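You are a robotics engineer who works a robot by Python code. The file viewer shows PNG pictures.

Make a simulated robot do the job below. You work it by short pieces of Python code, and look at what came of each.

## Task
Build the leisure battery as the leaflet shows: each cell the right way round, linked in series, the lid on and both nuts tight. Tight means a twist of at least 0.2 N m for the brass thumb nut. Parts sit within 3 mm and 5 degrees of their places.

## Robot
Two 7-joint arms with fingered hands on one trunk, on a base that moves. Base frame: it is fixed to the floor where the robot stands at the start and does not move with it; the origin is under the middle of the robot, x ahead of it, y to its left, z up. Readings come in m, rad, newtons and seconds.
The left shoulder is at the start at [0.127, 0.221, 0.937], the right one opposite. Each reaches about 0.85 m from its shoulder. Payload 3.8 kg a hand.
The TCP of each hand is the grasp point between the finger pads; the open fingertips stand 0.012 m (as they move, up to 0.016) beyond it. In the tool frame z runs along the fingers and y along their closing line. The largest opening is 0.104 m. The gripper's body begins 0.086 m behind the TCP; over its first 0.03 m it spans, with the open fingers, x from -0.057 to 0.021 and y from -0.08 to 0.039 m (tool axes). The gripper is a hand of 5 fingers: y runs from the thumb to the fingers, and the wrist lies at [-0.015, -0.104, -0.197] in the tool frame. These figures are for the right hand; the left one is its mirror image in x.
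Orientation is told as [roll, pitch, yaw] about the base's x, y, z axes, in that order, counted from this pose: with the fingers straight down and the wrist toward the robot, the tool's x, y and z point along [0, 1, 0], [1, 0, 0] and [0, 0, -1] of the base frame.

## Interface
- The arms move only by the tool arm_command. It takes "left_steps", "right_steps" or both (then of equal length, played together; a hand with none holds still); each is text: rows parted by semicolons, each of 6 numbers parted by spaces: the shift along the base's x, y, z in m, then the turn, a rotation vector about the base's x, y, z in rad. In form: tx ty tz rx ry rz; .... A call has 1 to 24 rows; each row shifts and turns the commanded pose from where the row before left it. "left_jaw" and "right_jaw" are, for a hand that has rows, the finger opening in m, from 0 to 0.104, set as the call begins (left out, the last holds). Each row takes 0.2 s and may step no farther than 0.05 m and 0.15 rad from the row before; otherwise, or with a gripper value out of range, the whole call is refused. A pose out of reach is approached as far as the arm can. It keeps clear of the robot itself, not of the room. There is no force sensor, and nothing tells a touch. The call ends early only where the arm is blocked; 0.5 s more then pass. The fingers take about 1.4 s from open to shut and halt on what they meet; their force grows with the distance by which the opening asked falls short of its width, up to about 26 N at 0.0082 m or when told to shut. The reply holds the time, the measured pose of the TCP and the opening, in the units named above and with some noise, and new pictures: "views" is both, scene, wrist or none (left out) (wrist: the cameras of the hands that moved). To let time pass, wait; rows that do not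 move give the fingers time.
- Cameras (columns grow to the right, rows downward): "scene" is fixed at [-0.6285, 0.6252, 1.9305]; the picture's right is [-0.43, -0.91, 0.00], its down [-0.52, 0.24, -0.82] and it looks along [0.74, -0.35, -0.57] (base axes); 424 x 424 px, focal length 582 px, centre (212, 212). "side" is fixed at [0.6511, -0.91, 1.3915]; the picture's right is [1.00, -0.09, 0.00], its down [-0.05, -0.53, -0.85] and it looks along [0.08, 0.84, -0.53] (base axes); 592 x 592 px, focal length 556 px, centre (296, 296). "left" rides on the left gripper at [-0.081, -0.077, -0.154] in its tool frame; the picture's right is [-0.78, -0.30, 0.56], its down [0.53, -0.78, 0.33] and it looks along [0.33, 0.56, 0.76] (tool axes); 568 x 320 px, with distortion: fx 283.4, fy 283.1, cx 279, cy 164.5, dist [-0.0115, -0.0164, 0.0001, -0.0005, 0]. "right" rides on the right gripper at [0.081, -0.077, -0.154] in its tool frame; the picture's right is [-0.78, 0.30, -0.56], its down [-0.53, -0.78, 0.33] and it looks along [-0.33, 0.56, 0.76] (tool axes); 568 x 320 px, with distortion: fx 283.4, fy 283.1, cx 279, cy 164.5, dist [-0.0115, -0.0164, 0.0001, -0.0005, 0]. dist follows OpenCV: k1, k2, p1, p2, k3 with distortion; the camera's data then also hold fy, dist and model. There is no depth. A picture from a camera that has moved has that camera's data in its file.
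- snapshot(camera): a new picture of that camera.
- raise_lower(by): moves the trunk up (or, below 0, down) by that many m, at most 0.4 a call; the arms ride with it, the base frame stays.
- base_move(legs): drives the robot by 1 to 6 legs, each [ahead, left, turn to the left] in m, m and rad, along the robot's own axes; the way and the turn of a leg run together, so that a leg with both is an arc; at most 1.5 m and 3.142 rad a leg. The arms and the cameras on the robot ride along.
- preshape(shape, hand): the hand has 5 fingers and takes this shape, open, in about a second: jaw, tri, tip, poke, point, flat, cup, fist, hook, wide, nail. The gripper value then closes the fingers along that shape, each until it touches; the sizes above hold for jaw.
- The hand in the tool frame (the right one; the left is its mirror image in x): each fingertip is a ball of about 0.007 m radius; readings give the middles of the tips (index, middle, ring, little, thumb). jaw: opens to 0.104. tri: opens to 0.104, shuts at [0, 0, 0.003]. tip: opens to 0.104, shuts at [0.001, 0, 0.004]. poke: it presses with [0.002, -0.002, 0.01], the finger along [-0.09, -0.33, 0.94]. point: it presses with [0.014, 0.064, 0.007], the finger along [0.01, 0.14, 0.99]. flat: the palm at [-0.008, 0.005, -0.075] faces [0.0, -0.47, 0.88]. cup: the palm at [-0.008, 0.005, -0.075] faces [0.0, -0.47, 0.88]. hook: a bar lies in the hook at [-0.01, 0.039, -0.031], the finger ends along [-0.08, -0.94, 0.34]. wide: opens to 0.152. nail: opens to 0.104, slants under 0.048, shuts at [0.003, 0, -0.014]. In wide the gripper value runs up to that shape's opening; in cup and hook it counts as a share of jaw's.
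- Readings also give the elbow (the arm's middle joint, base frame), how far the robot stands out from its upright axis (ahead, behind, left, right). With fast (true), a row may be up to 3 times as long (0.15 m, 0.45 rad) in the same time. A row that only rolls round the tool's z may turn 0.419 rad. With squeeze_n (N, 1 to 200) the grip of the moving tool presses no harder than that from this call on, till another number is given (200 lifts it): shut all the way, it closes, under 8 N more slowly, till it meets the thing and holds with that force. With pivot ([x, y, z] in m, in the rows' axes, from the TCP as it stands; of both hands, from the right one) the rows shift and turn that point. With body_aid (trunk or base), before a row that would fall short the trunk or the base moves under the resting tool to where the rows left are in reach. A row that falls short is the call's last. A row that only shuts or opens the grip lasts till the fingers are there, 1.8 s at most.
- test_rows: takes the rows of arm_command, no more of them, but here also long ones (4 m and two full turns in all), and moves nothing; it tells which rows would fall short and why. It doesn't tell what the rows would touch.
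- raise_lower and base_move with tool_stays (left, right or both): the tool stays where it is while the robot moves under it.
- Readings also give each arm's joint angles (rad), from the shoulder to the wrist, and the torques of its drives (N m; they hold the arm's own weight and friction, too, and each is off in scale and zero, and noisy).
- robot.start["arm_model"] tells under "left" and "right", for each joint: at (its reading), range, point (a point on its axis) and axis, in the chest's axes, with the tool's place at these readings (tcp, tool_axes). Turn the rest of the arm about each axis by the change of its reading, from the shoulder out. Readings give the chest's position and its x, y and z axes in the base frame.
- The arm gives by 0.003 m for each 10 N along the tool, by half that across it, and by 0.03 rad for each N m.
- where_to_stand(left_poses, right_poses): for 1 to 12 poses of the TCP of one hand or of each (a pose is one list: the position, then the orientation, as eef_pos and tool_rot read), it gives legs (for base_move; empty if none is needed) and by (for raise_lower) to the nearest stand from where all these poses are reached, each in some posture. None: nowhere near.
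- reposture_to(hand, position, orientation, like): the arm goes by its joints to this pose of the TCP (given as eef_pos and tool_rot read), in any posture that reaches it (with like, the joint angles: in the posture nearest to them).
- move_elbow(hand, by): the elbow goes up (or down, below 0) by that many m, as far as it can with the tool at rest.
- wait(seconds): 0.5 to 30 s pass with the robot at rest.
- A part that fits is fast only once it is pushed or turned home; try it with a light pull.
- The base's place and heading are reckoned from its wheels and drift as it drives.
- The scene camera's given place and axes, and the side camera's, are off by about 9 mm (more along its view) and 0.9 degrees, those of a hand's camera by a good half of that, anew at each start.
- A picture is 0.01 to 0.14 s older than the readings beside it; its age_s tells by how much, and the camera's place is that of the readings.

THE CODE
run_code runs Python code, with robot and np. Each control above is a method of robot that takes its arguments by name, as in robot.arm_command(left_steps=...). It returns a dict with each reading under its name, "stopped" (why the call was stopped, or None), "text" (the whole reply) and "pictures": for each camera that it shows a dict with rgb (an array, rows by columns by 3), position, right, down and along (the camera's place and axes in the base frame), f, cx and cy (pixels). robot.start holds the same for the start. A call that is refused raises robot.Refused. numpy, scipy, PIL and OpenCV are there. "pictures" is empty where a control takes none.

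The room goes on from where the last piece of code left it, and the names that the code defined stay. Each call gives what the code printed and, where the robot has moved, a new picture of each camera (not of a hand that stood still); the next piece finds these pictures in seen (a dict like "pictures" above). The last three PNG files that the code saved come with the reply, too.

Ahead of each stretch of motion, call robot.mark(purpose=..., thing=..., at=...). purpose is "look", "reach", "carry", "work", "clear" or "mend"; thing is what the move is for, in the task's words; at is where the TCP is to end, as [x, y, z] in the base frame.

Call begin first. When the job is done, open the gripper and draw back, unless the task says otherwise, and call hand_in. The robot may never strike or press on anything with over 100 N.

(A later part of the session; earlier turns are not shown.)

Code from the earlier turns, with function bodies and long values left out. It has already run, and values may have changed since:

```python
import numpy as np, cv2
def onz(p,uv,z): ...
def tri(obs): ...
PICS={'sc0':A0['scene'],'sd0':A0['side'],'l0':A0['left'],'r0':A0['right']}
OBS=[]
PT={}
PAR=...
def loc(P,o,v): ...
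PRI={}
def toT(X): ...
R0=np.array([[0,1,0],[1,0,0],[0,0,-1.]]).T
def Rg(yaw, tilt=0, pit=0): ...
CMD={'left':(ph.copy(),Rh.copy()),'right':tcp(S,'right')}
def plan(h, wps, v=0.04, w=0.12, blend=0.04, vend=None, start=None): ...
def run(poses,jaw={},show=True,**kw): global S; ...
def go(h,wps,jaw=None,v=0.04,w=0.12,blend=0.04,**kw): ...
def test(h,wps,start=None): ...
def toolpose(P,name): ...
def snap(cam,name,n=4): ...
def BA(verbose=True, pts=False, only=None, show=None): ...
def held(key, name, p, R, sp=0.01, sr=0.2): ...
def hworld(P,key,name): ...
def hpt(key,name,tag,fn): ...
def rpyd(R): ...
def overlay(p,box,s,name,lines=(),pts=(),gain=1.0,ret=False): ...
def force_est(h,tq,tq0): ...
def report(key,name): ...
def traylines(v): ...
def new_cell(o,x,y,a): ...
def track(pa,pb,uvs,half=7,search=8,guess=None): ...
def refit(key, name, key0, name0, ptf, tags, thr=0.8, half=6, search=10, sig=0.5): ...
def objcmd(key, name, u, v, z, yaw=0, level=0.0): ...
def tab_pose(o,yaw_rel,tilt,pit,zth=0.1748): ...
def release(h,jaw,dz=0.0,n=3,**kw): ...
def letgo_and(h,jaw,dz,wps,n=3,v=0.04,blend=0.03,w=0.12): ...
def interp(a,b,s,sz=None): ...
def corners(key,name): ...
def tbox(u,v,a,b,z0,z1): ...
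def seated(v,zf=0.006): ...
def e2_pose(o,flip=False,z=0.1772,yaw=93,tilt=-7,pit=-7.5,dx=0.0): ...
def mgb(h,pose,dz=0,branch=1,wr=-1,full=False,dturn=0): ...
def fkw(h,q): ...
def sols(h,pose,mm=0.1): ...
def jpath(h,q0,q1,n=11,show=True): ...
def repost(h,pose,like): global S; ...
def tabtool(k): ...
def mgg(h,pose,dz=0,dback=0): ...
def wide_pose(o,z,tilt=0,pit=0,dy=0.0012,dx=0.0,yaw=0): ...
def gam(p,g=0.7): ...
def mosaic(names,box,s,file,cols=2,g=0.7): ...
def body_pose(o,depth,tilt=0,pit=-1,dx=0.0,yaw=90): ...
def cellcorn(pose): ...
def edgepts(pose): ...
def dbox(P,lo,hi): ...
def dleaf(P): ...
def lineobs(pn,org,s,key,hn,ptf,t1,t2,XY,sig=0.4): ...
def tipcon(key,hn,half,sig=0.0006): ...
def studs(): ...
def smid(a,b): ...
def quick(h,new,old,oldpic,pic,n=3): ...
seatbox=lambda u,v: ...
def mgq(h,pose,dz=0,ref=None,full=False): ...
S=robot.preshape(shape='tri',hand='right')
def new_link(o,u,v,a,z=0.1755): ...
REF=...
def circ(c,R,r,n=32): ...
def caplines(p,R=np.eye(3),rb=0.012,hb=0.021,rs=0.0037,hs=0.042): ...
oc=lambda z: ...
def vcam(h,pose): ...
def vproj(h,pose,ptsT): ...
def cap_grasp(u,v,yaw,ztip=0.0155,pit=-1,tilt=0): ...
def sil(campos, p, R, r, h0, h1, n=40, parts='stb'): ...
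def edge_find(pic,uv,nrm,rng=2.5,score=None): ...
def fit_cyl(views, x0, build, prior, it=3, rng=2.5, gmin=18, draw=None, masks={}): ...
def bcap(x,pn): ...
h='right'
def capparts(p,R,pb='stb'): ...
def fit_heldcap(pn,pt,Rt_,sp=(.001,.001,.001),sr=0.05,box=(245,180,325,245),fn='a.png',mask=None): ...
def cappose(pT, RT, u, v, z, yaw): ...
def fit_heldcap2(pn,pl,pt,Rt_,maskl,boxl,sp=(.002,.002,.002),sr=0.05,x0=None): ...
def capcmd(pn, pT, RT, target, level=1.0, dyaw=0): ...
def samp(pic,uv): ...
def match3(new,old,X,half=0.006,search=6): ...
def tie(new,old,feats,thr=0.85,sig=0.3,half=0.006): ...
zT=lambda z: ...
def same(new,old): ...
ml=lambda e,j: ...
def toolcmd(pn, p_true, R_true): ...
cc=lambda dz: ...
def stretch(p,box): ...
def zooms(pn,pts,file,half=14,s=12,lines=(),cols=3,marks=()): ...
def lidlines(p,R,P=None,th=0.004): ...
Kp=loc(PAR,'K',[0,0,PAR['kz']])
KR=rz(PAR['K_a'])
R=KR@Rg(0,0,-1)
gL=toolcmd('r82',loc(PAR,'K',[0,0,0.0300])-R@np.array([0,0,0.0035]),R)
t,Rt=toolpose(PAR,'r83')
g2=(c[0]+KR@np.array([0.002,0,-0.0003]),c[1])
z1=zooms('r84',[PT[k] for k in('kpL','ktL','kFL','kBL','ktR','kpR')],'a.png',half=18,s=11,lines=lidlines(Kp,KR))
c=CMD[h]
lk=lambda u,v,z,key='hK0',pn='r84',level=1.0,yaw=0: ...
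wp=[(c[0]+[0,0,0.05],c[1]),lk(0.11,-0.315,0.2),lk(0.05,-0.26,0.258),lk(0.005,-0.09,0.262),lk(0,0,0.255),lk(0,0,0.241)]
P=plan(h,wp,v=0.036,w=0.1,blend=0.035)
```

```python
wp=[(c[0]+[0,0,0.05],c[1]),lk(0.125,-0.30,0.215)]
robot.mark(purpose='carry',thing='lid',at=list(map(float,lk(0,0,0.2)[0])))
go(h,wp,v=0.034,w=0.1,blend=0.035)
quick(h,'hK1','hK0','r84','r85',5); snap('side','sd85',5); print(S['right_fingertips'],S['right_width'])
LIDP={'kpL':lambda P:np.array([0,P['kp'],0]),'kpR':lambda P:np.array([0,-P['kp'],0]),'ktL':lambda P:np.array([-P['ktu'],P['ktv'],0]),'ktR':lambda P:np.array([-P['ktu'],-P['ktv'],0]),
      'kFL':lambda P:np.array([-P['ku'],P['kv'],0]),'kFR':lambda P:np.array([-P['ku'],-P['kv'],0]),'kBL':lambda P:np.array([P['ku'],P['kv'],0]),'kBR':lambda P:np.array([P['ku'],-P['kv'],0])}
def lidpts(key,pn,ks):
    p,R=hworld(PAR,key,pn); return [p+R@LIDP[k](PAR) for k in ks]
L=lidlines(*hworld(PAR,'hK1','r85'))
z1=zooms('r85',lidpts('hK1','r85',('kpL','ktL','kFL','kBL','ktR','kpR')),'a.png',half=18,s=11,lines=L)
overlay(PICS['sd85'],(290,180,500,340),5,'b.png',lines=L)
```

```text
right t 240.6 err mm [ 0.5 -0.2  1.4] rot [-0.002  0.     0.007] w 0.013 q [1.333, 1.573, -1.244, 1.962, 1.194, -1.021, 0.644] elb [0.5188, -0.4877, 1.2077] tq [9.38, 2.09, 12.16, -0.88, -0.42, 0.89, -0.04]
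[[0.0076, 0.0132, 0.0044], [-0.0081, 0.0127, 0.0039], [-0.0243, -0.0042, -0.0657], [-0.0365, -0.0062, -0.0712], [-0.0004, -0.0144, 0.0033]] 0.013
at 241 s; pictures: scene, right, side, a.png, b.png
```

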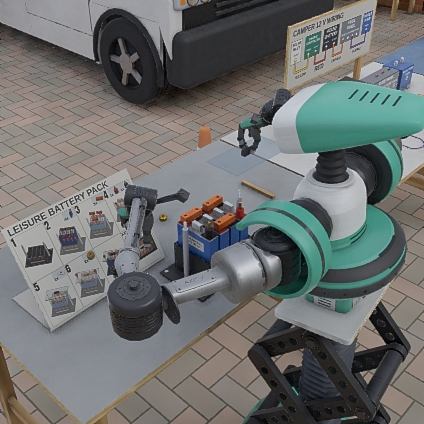

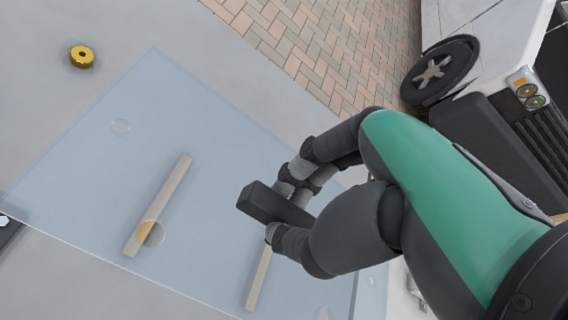

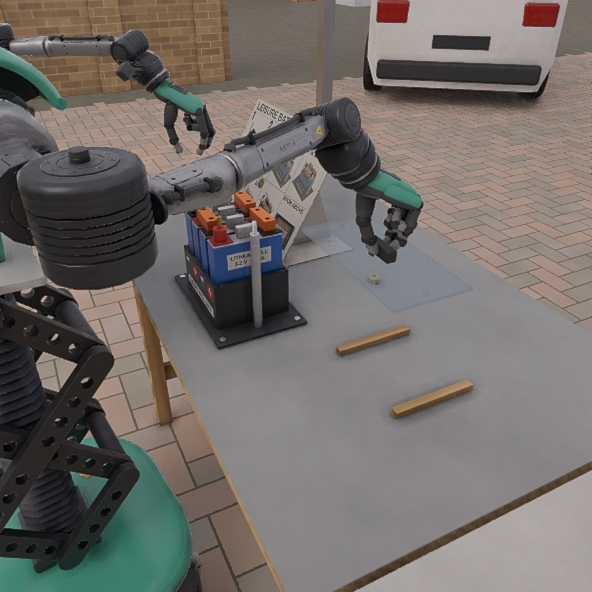

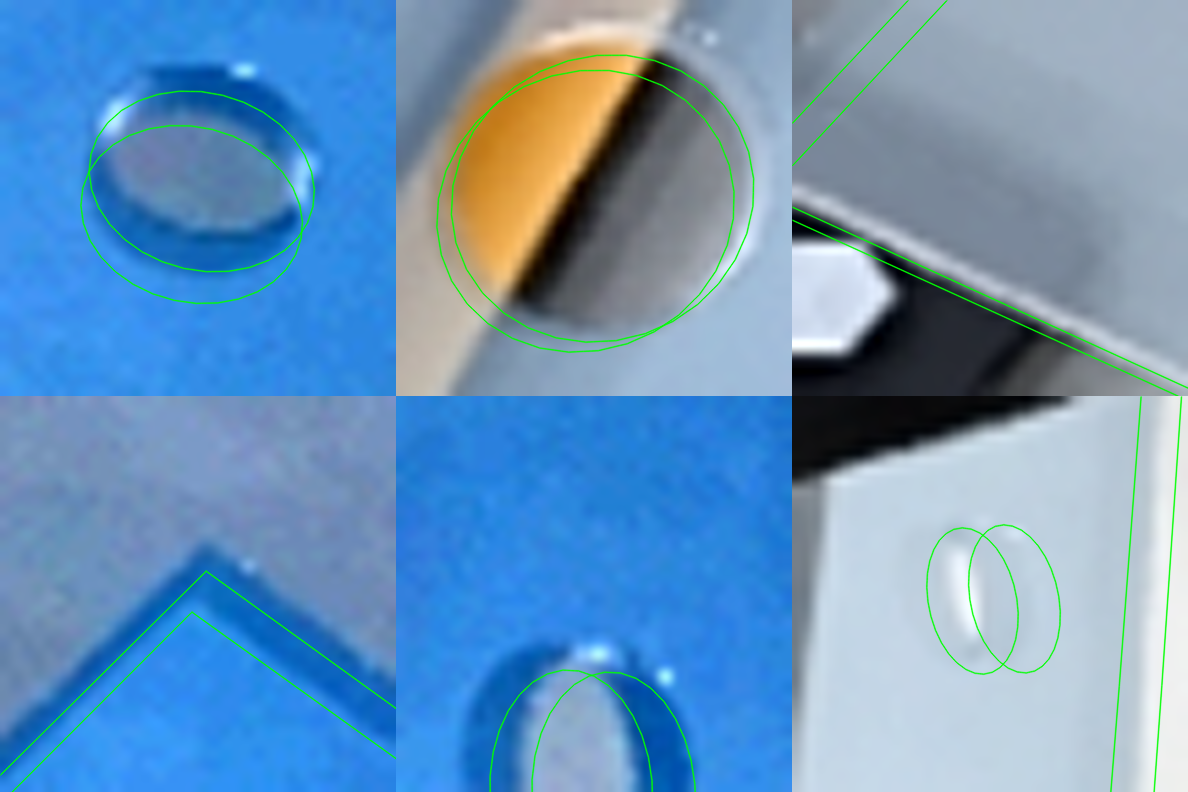

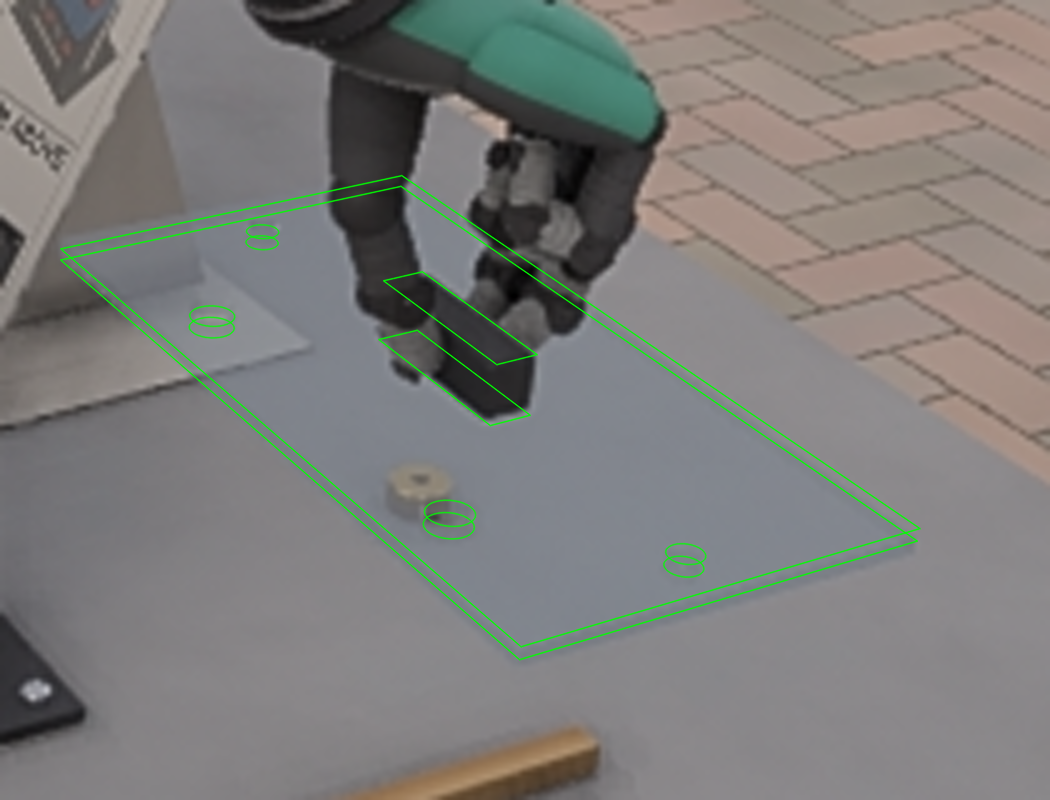

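```python
def addlid(pn,key,hn,z,dct,sig=0.35):
    for k,xy in dct.items(): OBS.append((pn,hpt(key,hn,k,LIDP[k]),z(*xy),sig))
addlid('r85','hK1','r85',z1,{'kpL':(201,170),'ktL':(597,184),'kBL':(200,570),'kpR':(965,587)}); addlid('r85','hK1','r85',z1,{'ktR':(578,775)},0.7)
BA(only=['r85'],show=['hK1@']); report('hK1','r85')
lk=lambda u,v,z,key='hK1',pn='r85',level=1.0,yaw=0: objcmd(key,pn,u,v,z,yaw=yaw,level=level)
wp=[lk(0.085,-0.24,0.256),lk(0.04,-0.09,0.26),lk(0.003,-0.005,0.253),lk(0,0,0.240)]
print([mgq(h,w) for w in wp]); test(h,wp)
go(h,wp,v=0.034,w=0.1,blend=0.03)
quick(h,'hK2','hK1','r85','r86',5); snap('side','sd86',5); snap('left','l26',5); same('l26','l20'); print(S['right_fingertips'],S['right_width'])
L=lidlines(*hworld(PAR,'hK2','r86')); report('hK2','r86')
overlay(PICS['r86'],(0,40,420,320),3,'a.png',lines=L,pts=REF)
overlay(PICS['sd86'],(160,140,320,270),7,'b.png',lines=L,pts=REF)
overlay(PICS['l26'],(330,0,568,130),5,'c.png',lines=L,pts=REF)
```

```text
hK1@0 0.0007(0.0002); hK1@1 0.0006(0.0001); hK1@2 -0.0005(0.0003); hK1@3 0.0162(0.0030); hK1@4 0.0078(0.0069); hK1@5 0.0004(0.0014)
rms 0.31771491277708586
obj in T [ 0.1266 -0.3005  0.2152] rpy in T [0.9376 0.4952 0.0609]
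tips in obj
 [[ 0.0126  0.0066  0.0147]
 [ 0.0121 -0.0091  0.0154]
 [-0.015  -0.0015  0.0152]]
[0.32, 0.16, 0.16, 0.15]
every row is in reach
right fingertips at the last pose, as now bent (base frame): [[0.617, 0.057, 1.035], [0.623, 0.042, 1.036], [0.611, 0.02, 1.105], [0.613, 0.008, 1.11], [0.595, 0.039, 1.035]]
right t 243.6 err mm [-0.4  1.2  1.3] rot [0.005 0.004 0.002] w 0.0133 q [1.457, 0.822, -1.29, 2.358, 0.887, -1.789, 1.522] elb [0.6319, -0.3092, 1.1731] tq [12.31, 0.39, 10.61, -0.08, -1.19, 0.21, -0.05]
[[0.0076, 0.0132, 0.0044], [-0.0088, 0.0132, 0.0037], [-0.0243, -0.0042, -0.0657], [-0.0365, -0.0062, -0.0712], [-0.0004, -0.0144, 0.0033]] 0.0133
obj in T [0.0008 0.0016 0.2407] rpy in T [ 0.4685  0.0044 -0.2277]
tips in obj
 [[ 0.0126  0.0066  0.0147]
 [ 0.0126 -0.0098  0.0157]
 [-0.015  -0.0015  0.0152]]
at 244 s; pictures: scene, right, side, a.png, b.png, c.png
```

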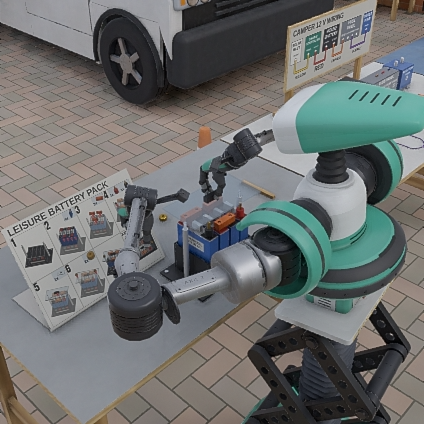

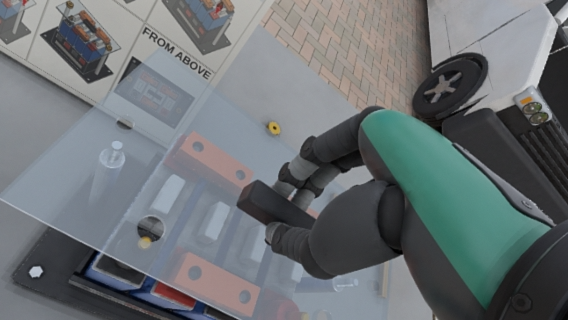

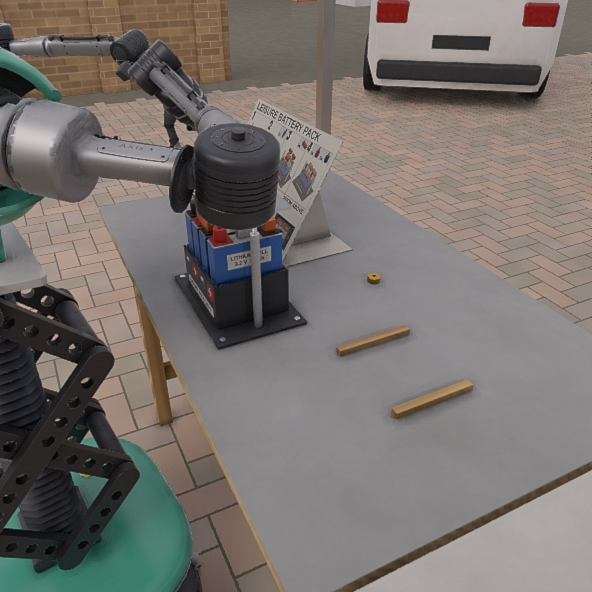

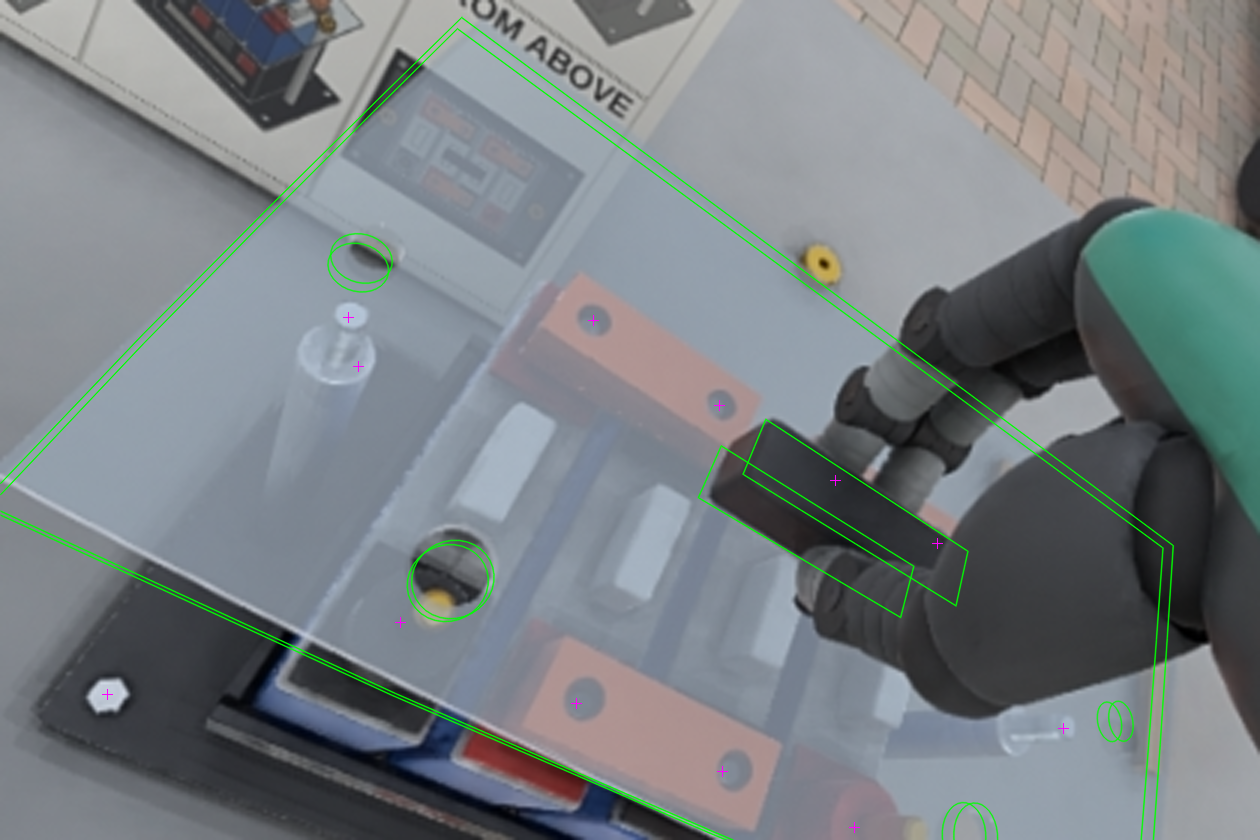

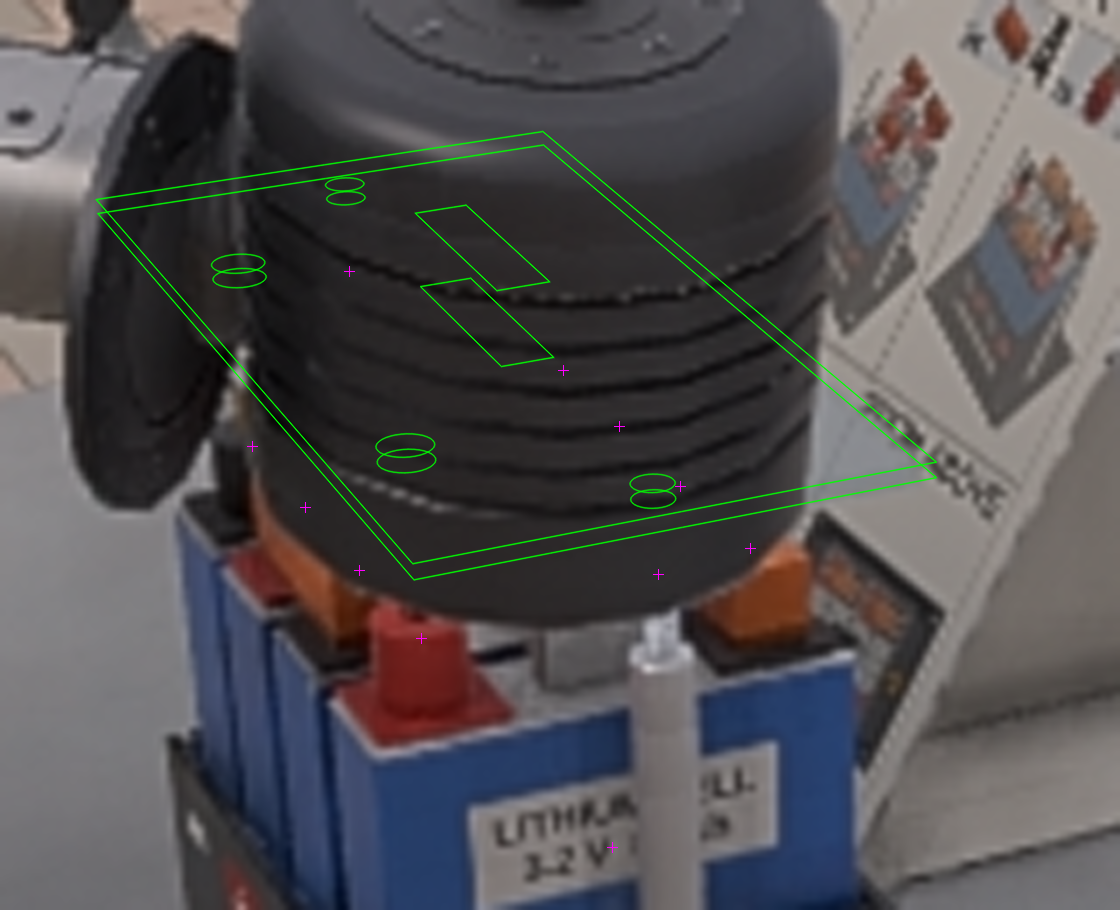

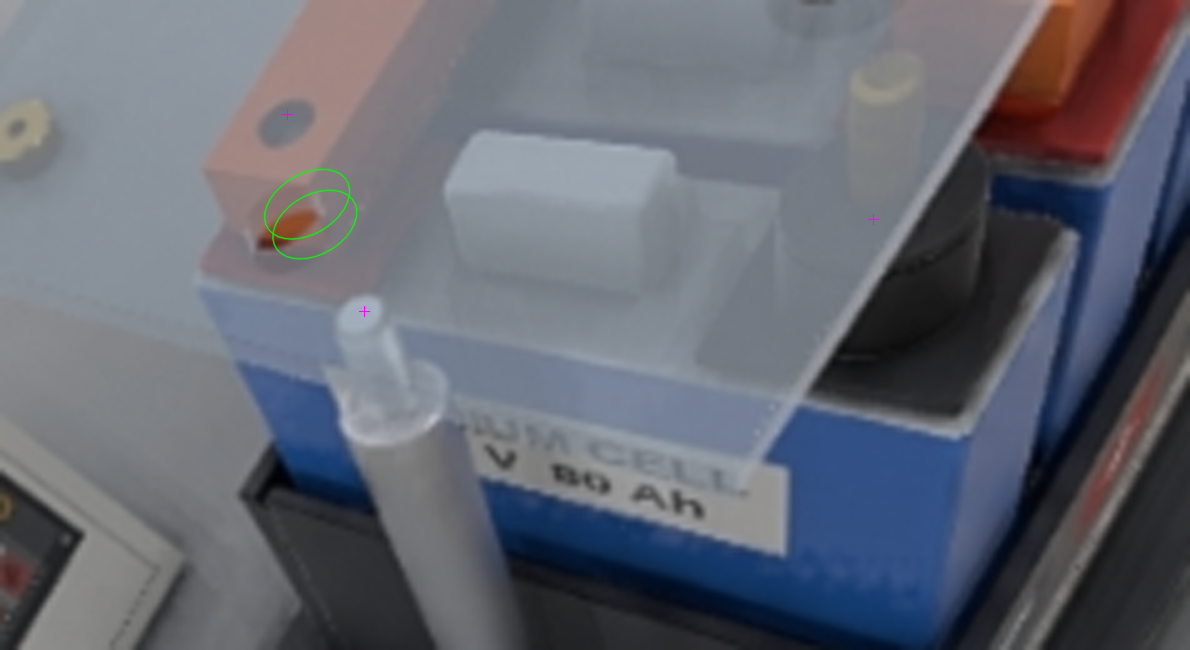

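```python
lp=lambda ks: lidpts('hK2','r86',ks)
z1=zooms('r86',lp(('kpL','ktL','kBL','ktR','kpR','kFL'))+[PT['pL'],PT['pR'],PT['bFL']],'a.png',half=18,s=11)
z2=zooms('l26',lp(('kpL','ktL','kFL'))+[PT['pL'],PT['c1b']+[0,0,0.027],PT['P1a']],'b.png',half=18,s=11)
z3=zooms('sd86',lp(('kBR',)),'c.png',half=14,s=22,cols=1)
```

```text
at 244 s; pictures: a.png, b.png, c.png
```

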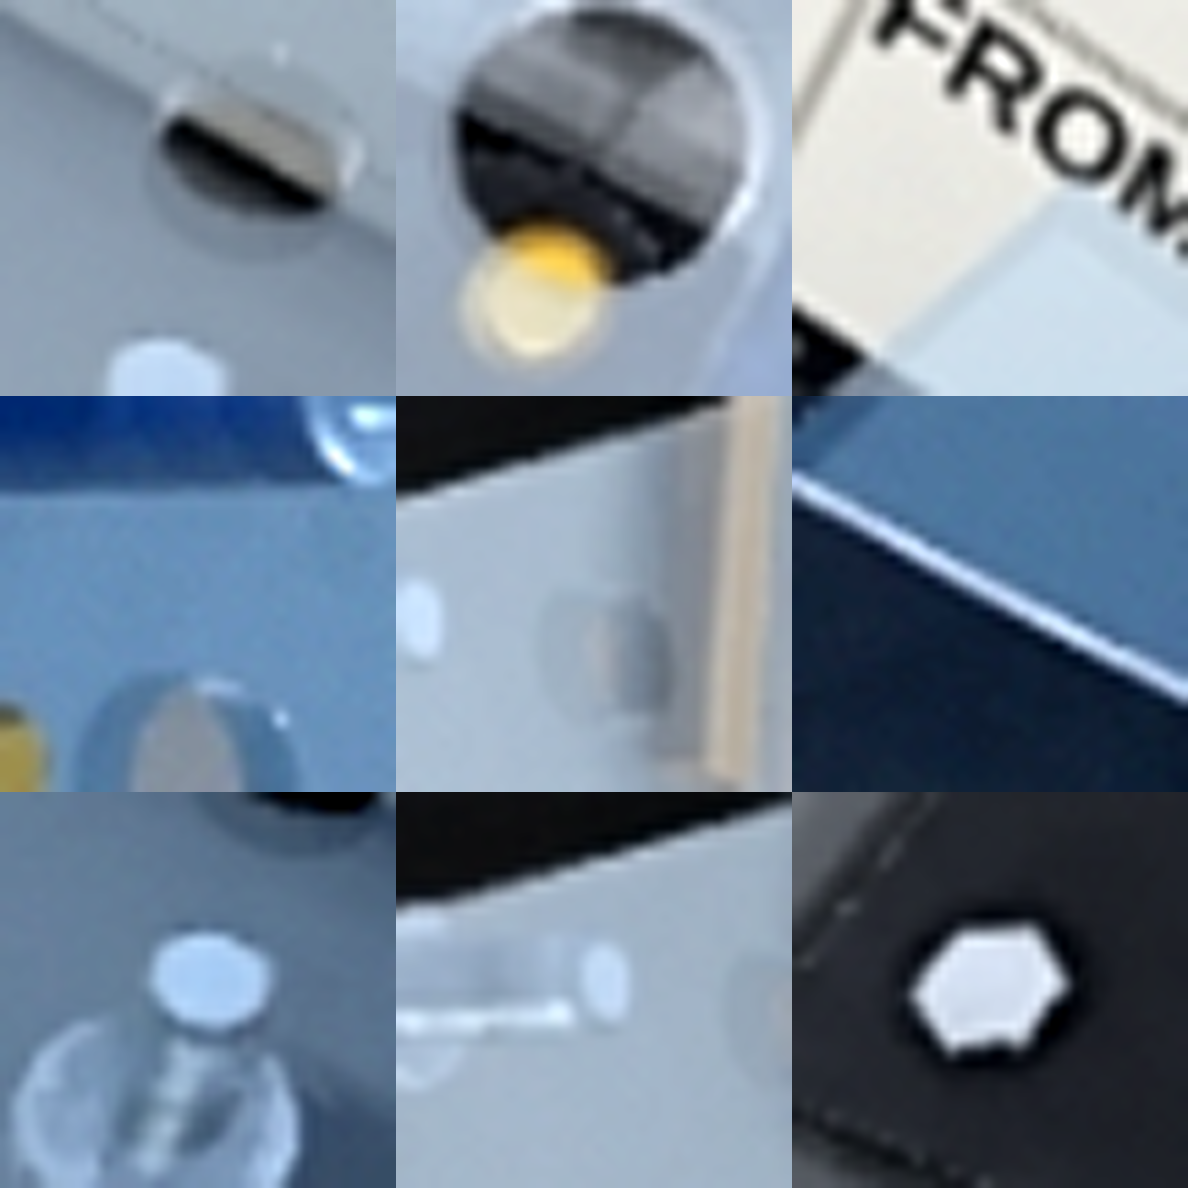

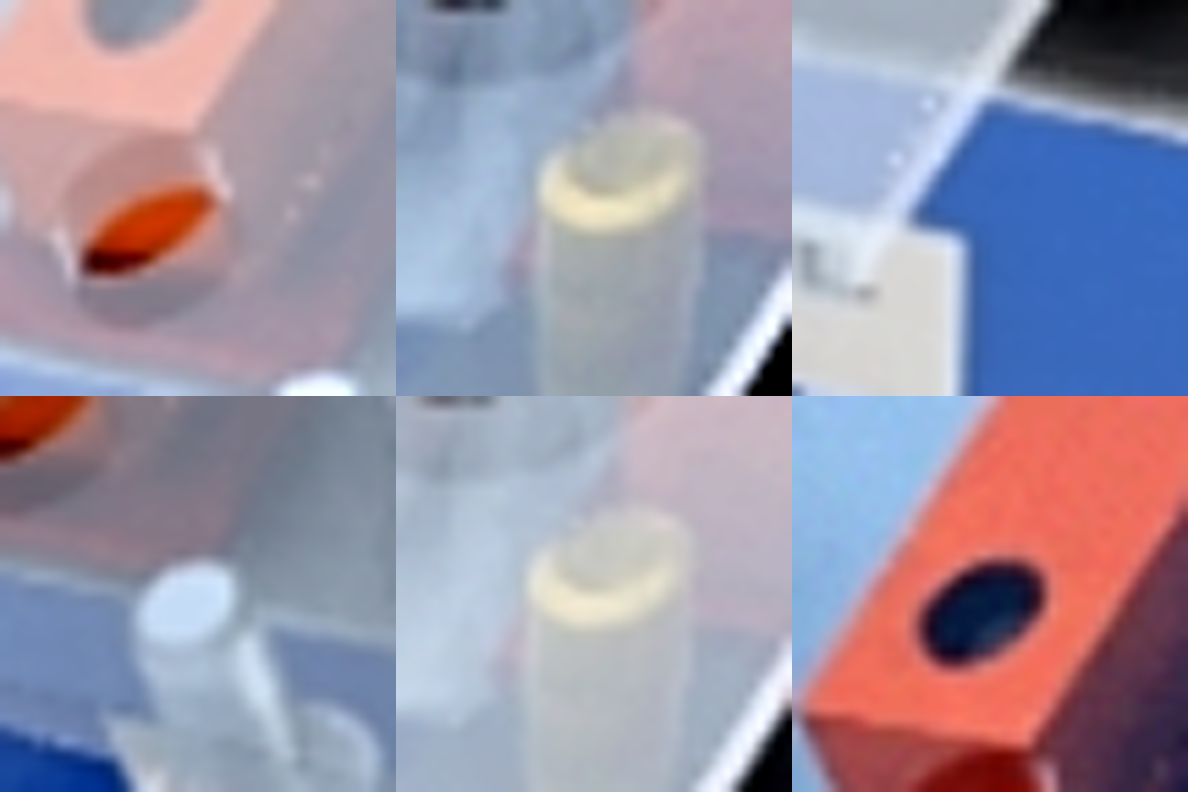

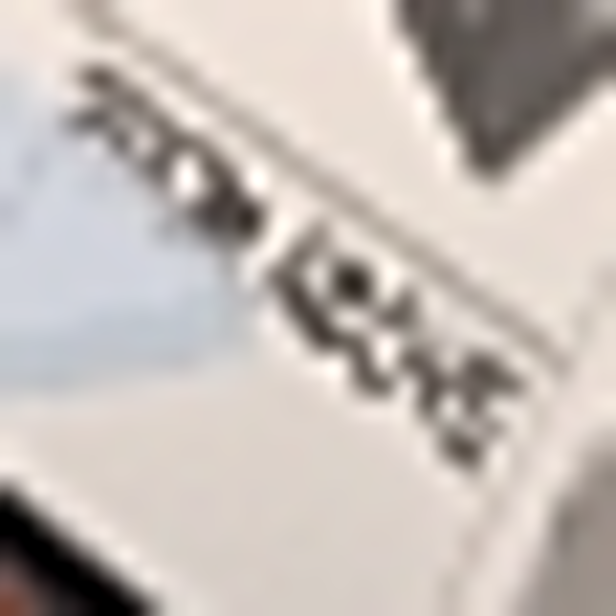

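```python
for i in range(6): PRI['hK2@%d'%i]=(0,.002 if i<3 else .04)
addlid('r86','hK2','r86',z1,{'kpL':(252,156),'ktL':(602,146),'kBL':(1072,200),'kpR':(602,655)}); addlid('r86','hK2','r86',z1,{'ktR':(186,785),'kFL':(788,476)},0.7)
for k,xy in {'pL':(211,978),'pR':(604,981),'bFL':(990,986)}.items(): OBS.append(('r86',k,z1(*xy),0.3))
addlid('l26','hK2','r86',z2,{'kpL':(150,230)}); addlid('l26','hK2','r86',z2,{'kFL':(855,277)},0.9)
for k,xy in {'pL':(187,603)}.items(): OBS.append(('l26',k,z2(*xy),0.3))
addlid('sd86','hK2','r86',z3,{'kBR':(245,325)},0.6)
BA(only=['r86','l26','sd86'],show=['hK2@']); report('hK2','r86')
print([round(PAR['r86#%d'%i],4) for i in range(6)],[round(PAR['l26#%d'%i],4) for i in range(6)])
for k,X in zip(('kpL','kpR','ktL','ktR'),lidpts('hK2','r86',('kpL','kpR','ktL','ktR'))): print(k,np.round(toT(X),4))
print('posts',toT(PT['pL']),toT(PT['pR']), 'by ray',toT(onz(PICS['r86'],z1(211,978),zT(.219))),toT(onz(PICS['r86'],z1(604,981),zT(.219))),'black stud',toT(tri([(PICS['r86'],z1(537,298)),(PICS['l26'],z2(624,160))])))
```

```text
hK2@0 0.0005(0.0002); hK2@1 -0.0008(0.0001); hK2@2 -0.0009(0.0003); hK2@3 -0.0159(0.0025); hK2@4 -0.0253(0.0066); hK2@5 -0.0347(0.0017)
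res r86 hK2_r86_kpL [0.3681 1.151 ]
res r86 hK2_r86_ktR [-0.7588  1.3954]
res r86 hK2_r86_kFL [-387.3656  -69.1853]
rms 110.24859620054791
obj in T [0.0008 0.0011 0.2386] rpy in T [-0.4292 -1.5007 -2.2424]
tips in obj
 [[ 0.0122  0.0076  0.0153]
 [ 0.0128 -0.0088  0.0161]
 [-0.0151 -0.0015  0.0164]]
[np.float64(-0.0005), np.float64(0.0001), np.float64(-0.0012), np.float64(0.0001), np.float64(-0.001), np.float64(-0.0004)] [np.float64(-0.0004), np.float64(0.0002), np.float64(-0.0004), np.float64(0.0003), np.float64(0.0), np.float64(-0.0003)]
kpL [0.0052 0.1131 0.2378]
kpR [-0.0036 -0.1108  0.2395]
ktL [-0.0417  0.0691  0.2369]
ktR [-0.0469 -0.0633  0.2379]
posts [-0.      0.1122  0.219 ] [ 0.     -0.1122  0.219 ] by ray [0.0001 0.1122 0.219 ] [ 0.0001 -0.1122  0.219 ] black stud [-0.0459  0.0661  0.2186]
at 244 s; pictures: none, as the robot has not moved
```

```python
OBS[:]=[o for o in OBS if o[1]!='hK2_r86_kFL' or o[0]!='r86']
BA(only=['r86','l26','sd86'],show=['hK2@']); report('hK2','r86')
lk=lambda u,v,z,key='hK2',pn='r86',level=1.0,yaw=0: objcmd(key,pn,u,v,z,yaw=yaw,level=level)
wp=[lk(0,0,0.232),lk(0,0,0.2255)]
test(h,wp)
robot.mark(purpose='carry',thing='lid',at=list(map(float,lk(0,0,0.2)[0])))
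go(h,wp,v=0.005,w=0.02,blend=0.003)
quick(h,'hK3','hK2','r86','r87',5); snap('side','sd87',5); snap('left','l27',5); same('l27','l26'); print(S['right_fingertips'],S['right_width'])
report('hK3','r87')
lp=lambda ks: lidpts('hK3','r87',ks)
z1=zooms('r87',lp(('kpL','ktL','kBL','ktR','kpR'))+[PT['bFL']],'a.png',half=18,s=11)
z2=zooms('l27',lp(('kpL','ktL','kFL')),'b.png',half=18,s=11)
z3=zooms('sd87',lp(('kBR','kFR','kpR')),'c.png',half=9,s=22)
```

```text
hK2@0 0.0001(0.0002); hK2@1 -0.0006(0.0001); hK2@2 -0.0003(0.0003); hK2@3 -0.0128(0.0024); hK2@4 -0.0109(0.0058); hK2@5 -0.0367(0.0014)
res r86 hK2_r86_ktR [-0.2585  2.0328]
rms 0.7751966937246947
obj in T [0.0004 0.0014 0.2391] rpy in T [-0.2908 -0.6815 -2.3508]
tips in obj
 [[ 0.0123  0.0074  0.0149]
 [ 0.013  -0.009   0.0157]
 [-0.015  -0.0017  0.0157]]
every row is in reach
right fingertips at the last pose, as now bent (base frame): [[0.617, 0.056, 1.021], [0.624, 0.04, 1.022], [0.614, 0.019, 1.091], [0.617, 0.007, 1.096], [0.596, 0.038, 1.021]]
right t 245.0 err mm [ 0.3  1.6 -0.4] rot [ 0.002  0.001 -0.002] w 0.0132 q [1.426, 0.853, -1.306, 2.367, 0.862, -1.731, 1.485] elb [0.63, -0.316, 1.1663] tq [12.44, 0.52, 10.53, -0.04, -1.26, 0.2, 0.0]
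[[0.0076, 0.0132, 0.0044], [-0.0088, 0.0132, 0.0037], [-0.0243, -0.0042, -0.0657], [-0.0365, -0.0062, -0.0712], [-0.0004, -0.0144, 0.0033]] 0.0132
obj in T [ 0.0007 -0.0007  0.2253] rpy in T [-0.1403 -0.0391 -0.1183]
tips in obj
 [[ 0.0123  0.0074  0.0149]
 [ 0.013  -0.009   0.0157]
 [-0.015  -0.0017  0.0157]]
at 245 s; pictures: scene, right, side, a.png, b.png, c.png
```

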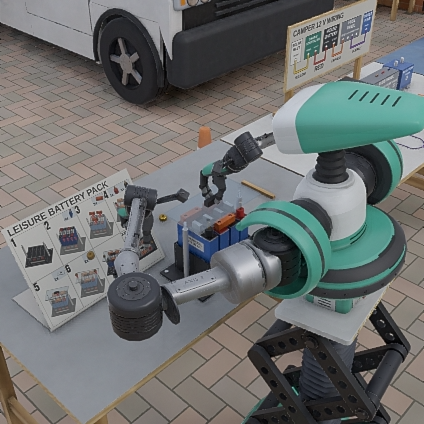

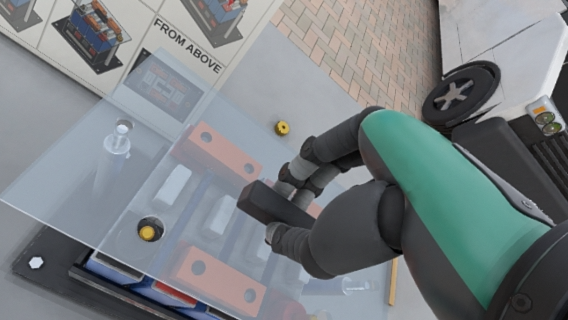

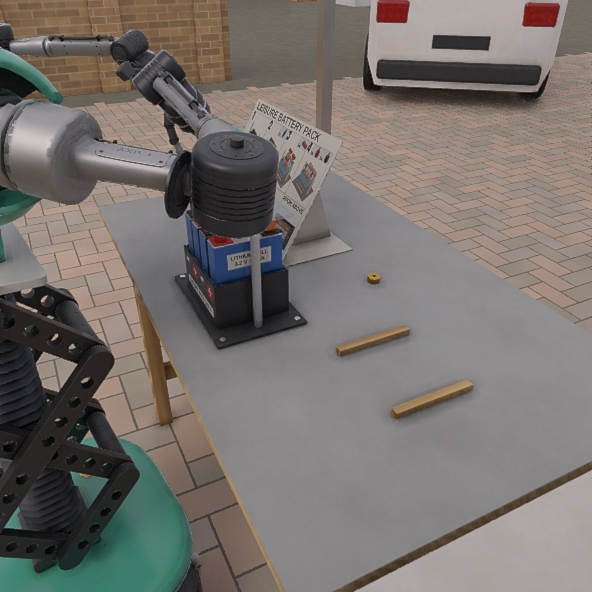

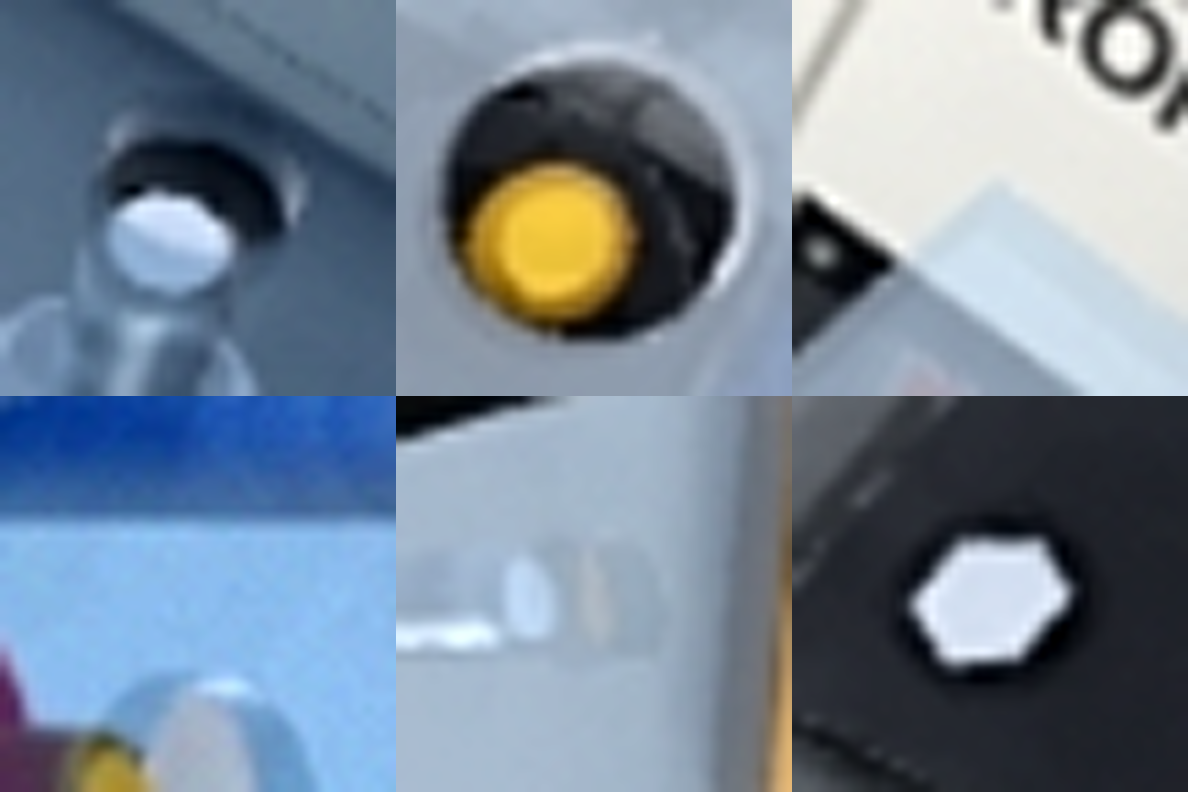

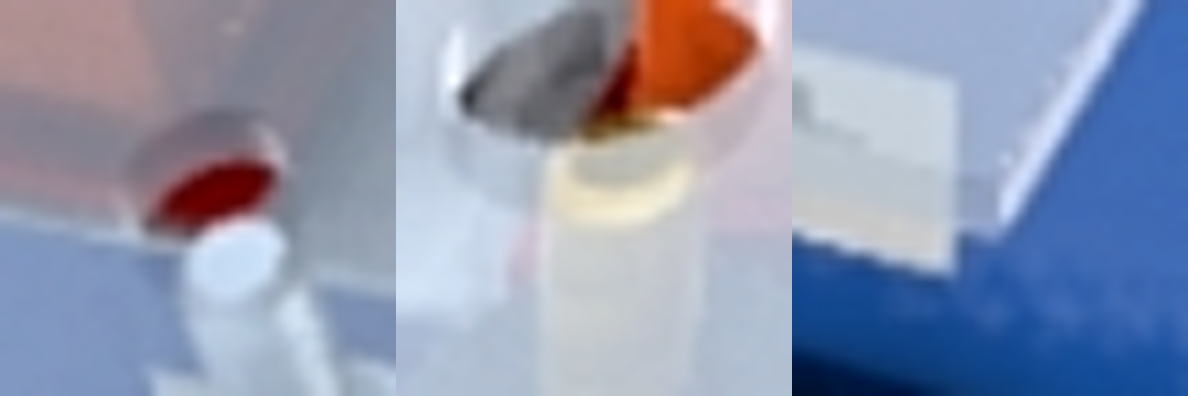

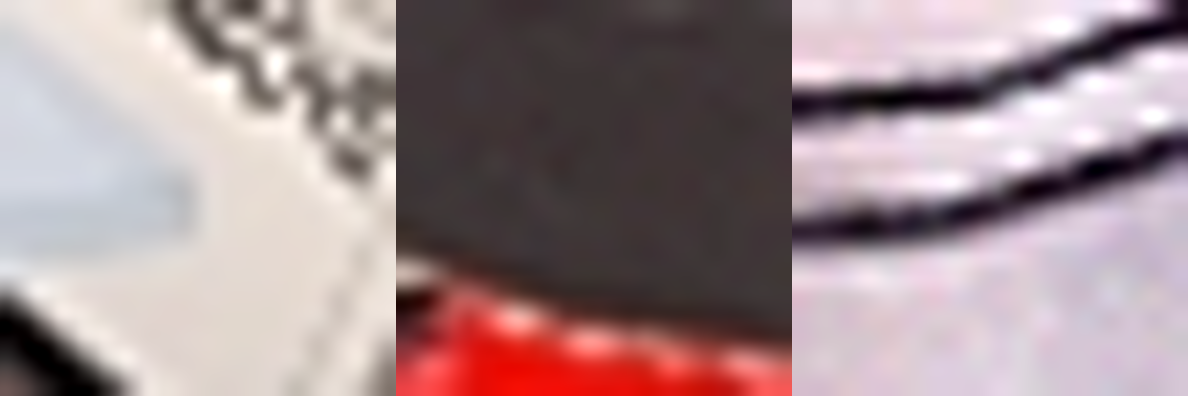

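```python
addlid('r87','hK3','r87',z1,{'kpL':(195,194),'ktL':(591,200),'kBL':(990,198),'kpR':(596,592)})
for k,xy in {'pL':(171,241),'pR':(529,598),'bFL':(991,599)}.items(): OBS.append(('r87',k,z1(*xy),0.3))
addlid('l27','hK3','r87',z2,{'kpL':(210,197),'ktL':(610,68)}); addlid('l27','hK3','r87',z2,{'kFL':(1000,220)},0.6)
OBS.append(('l27','pL',z2(234,257),0.3))
addlid('sd87','hK3','r87',z3,{'kBR':(198,205)},0.5)
BA(only=['r87','l27','sd87'],show=['hK3@']); report('hK3','r87')
print([round(PAR['r87#%d'%i],4) for i in range(6)],[round(PAR['l27#%d'%i],4) for i in range(6)])
for k,X in zip(('kpL','kpR','ktL','ktR'),lidpts('hK3','r87',('kpL','kpR','ktL','ktR'))): print(k,np.round(toT(X),4))
print('posts by ray',toT(onz(PICS['r87'],z1(171,241),zT(.219))),toT(onz(PICS['r87'],z1(529,598),zT(.219))),toT(onz(PICS['l27'],z2(234,257),zT(.219))))
print('red stud',toT(onz(PICS['r87'],z1(110,790),zT(.2186))))
```

```text
hK3@0 0.0001(0.0002); hK3@1 0.0000(0.0001); hK3@2 0.0003(0.0003); hK3@3 -0.0014(0.0022); hK3@4 -0.0004(0.0050); hK3@5 0.0020(0.0013)
res l27 hK3_r87_kFL [ 0.5308 -1.2508]
rms 0.5462030864309482
obj in T [ 0.0003 -0.0002  0.2251] rpy in T [-0.2364 -0.1167 -0.0609]
tips in obj
 [[ 0.0123  0.0074  0.0146]
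 [ 0.0129 -0.009   0.0154]
 [-0.015  -0.0017  0.0153]]
[np.float64(-0.0006), np.float64(0.0003), np.float64(-0.0006), np.float64(0.0002), np.float64(-0.001), np.float64(-0.001)] [np.float64(-0.0002), np.float64(0.0004), np.float64(-0.0008), np.float64(0.0007), np.float64(0.0003), np.float64(0.0005)]
kpL [0.0005 0.1119 0.2246]
kpR [ 0.0002 -0.1122  0.2256]
ktL [-0.0447  0.0661  0.2247]
ktR [-0.0449 -0.0663  0.2253]
posts by ray [0.0001 0.1122 0.219 ] [ 0.0001 -0.1123  0.219 ] [0.     0.1121 0.219 ]
red stud [-0.045  -0.0645  0.2186]
at 245 s; pictures: none, as the robot has not moved
```

```python
lk=lambda z: objcmd('hK3','r87',0,0,z,yaw=0,level=0.7)
tq0=np.array(S['right_joint torques'])
run({h:[lk(z) for z in(.2235,.222,.2205,.219,.2165,.2135,.2105)]})
print(force_est(h,S['right_joint torques'],tq0))
quick(h,'hK4','hK3','r87','r88',4); snap('left','l28',4); same('l28','l27'); print(S['right_fingertips'],S['right_width'])
report('hK4','r88')
L=lidlines(*hworld(PAR,'hK4','r88')); lp=lambda ks: lidpts('hK4','r88',ks)
z1=zooms('r88',lp(('kpL','ktL','kBL','ktR','kpR'))+[PT['bFL']],'a.png',half=18,s=11,lines=L)
z2=zooms('l28',lp(('kpL','ktL','kFL')),'b.png',half=18,s=11,lines=L)
```

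```text
right t 246.7 err mm [0.2 2.1 0.5] rot [-0.    -0.002 -0.003] w 0.0131 q [1.398, 0.857, -1.332, 2.367, 0.817, -1.712, 1.496] elb [0.6289, -0.3188, 1.1575] tq [12.19, -0.1, 9.89, 0.14, -1.45, 0.22, 0.0]
(np.float64(-0.9696642058998305), array([-0.4807,  1.1587, -1.2469]))
[[0.0076, 0.0132, 0.0044], [-0.0088, 0.0132, 0.0037], [-0.0243, -0.0042, -0.0657], [-0.0365, -0.0062, -0.0712], [-0.0004, -0.0144, 0.0033]] 0.0131
obj in T [ 0.0007 -0.      0.2112] rpy in T [-0.2297 -0.0446 -0.0955]
tips in obj
 [[ 0.0123  0.0074  0.0146]
 [ 0.0129 -0.009   0.0154]
 [-0.015  -0.0017  0.0153]]
at 247 s; pictures: scene, right, side, a.png, b.png
```

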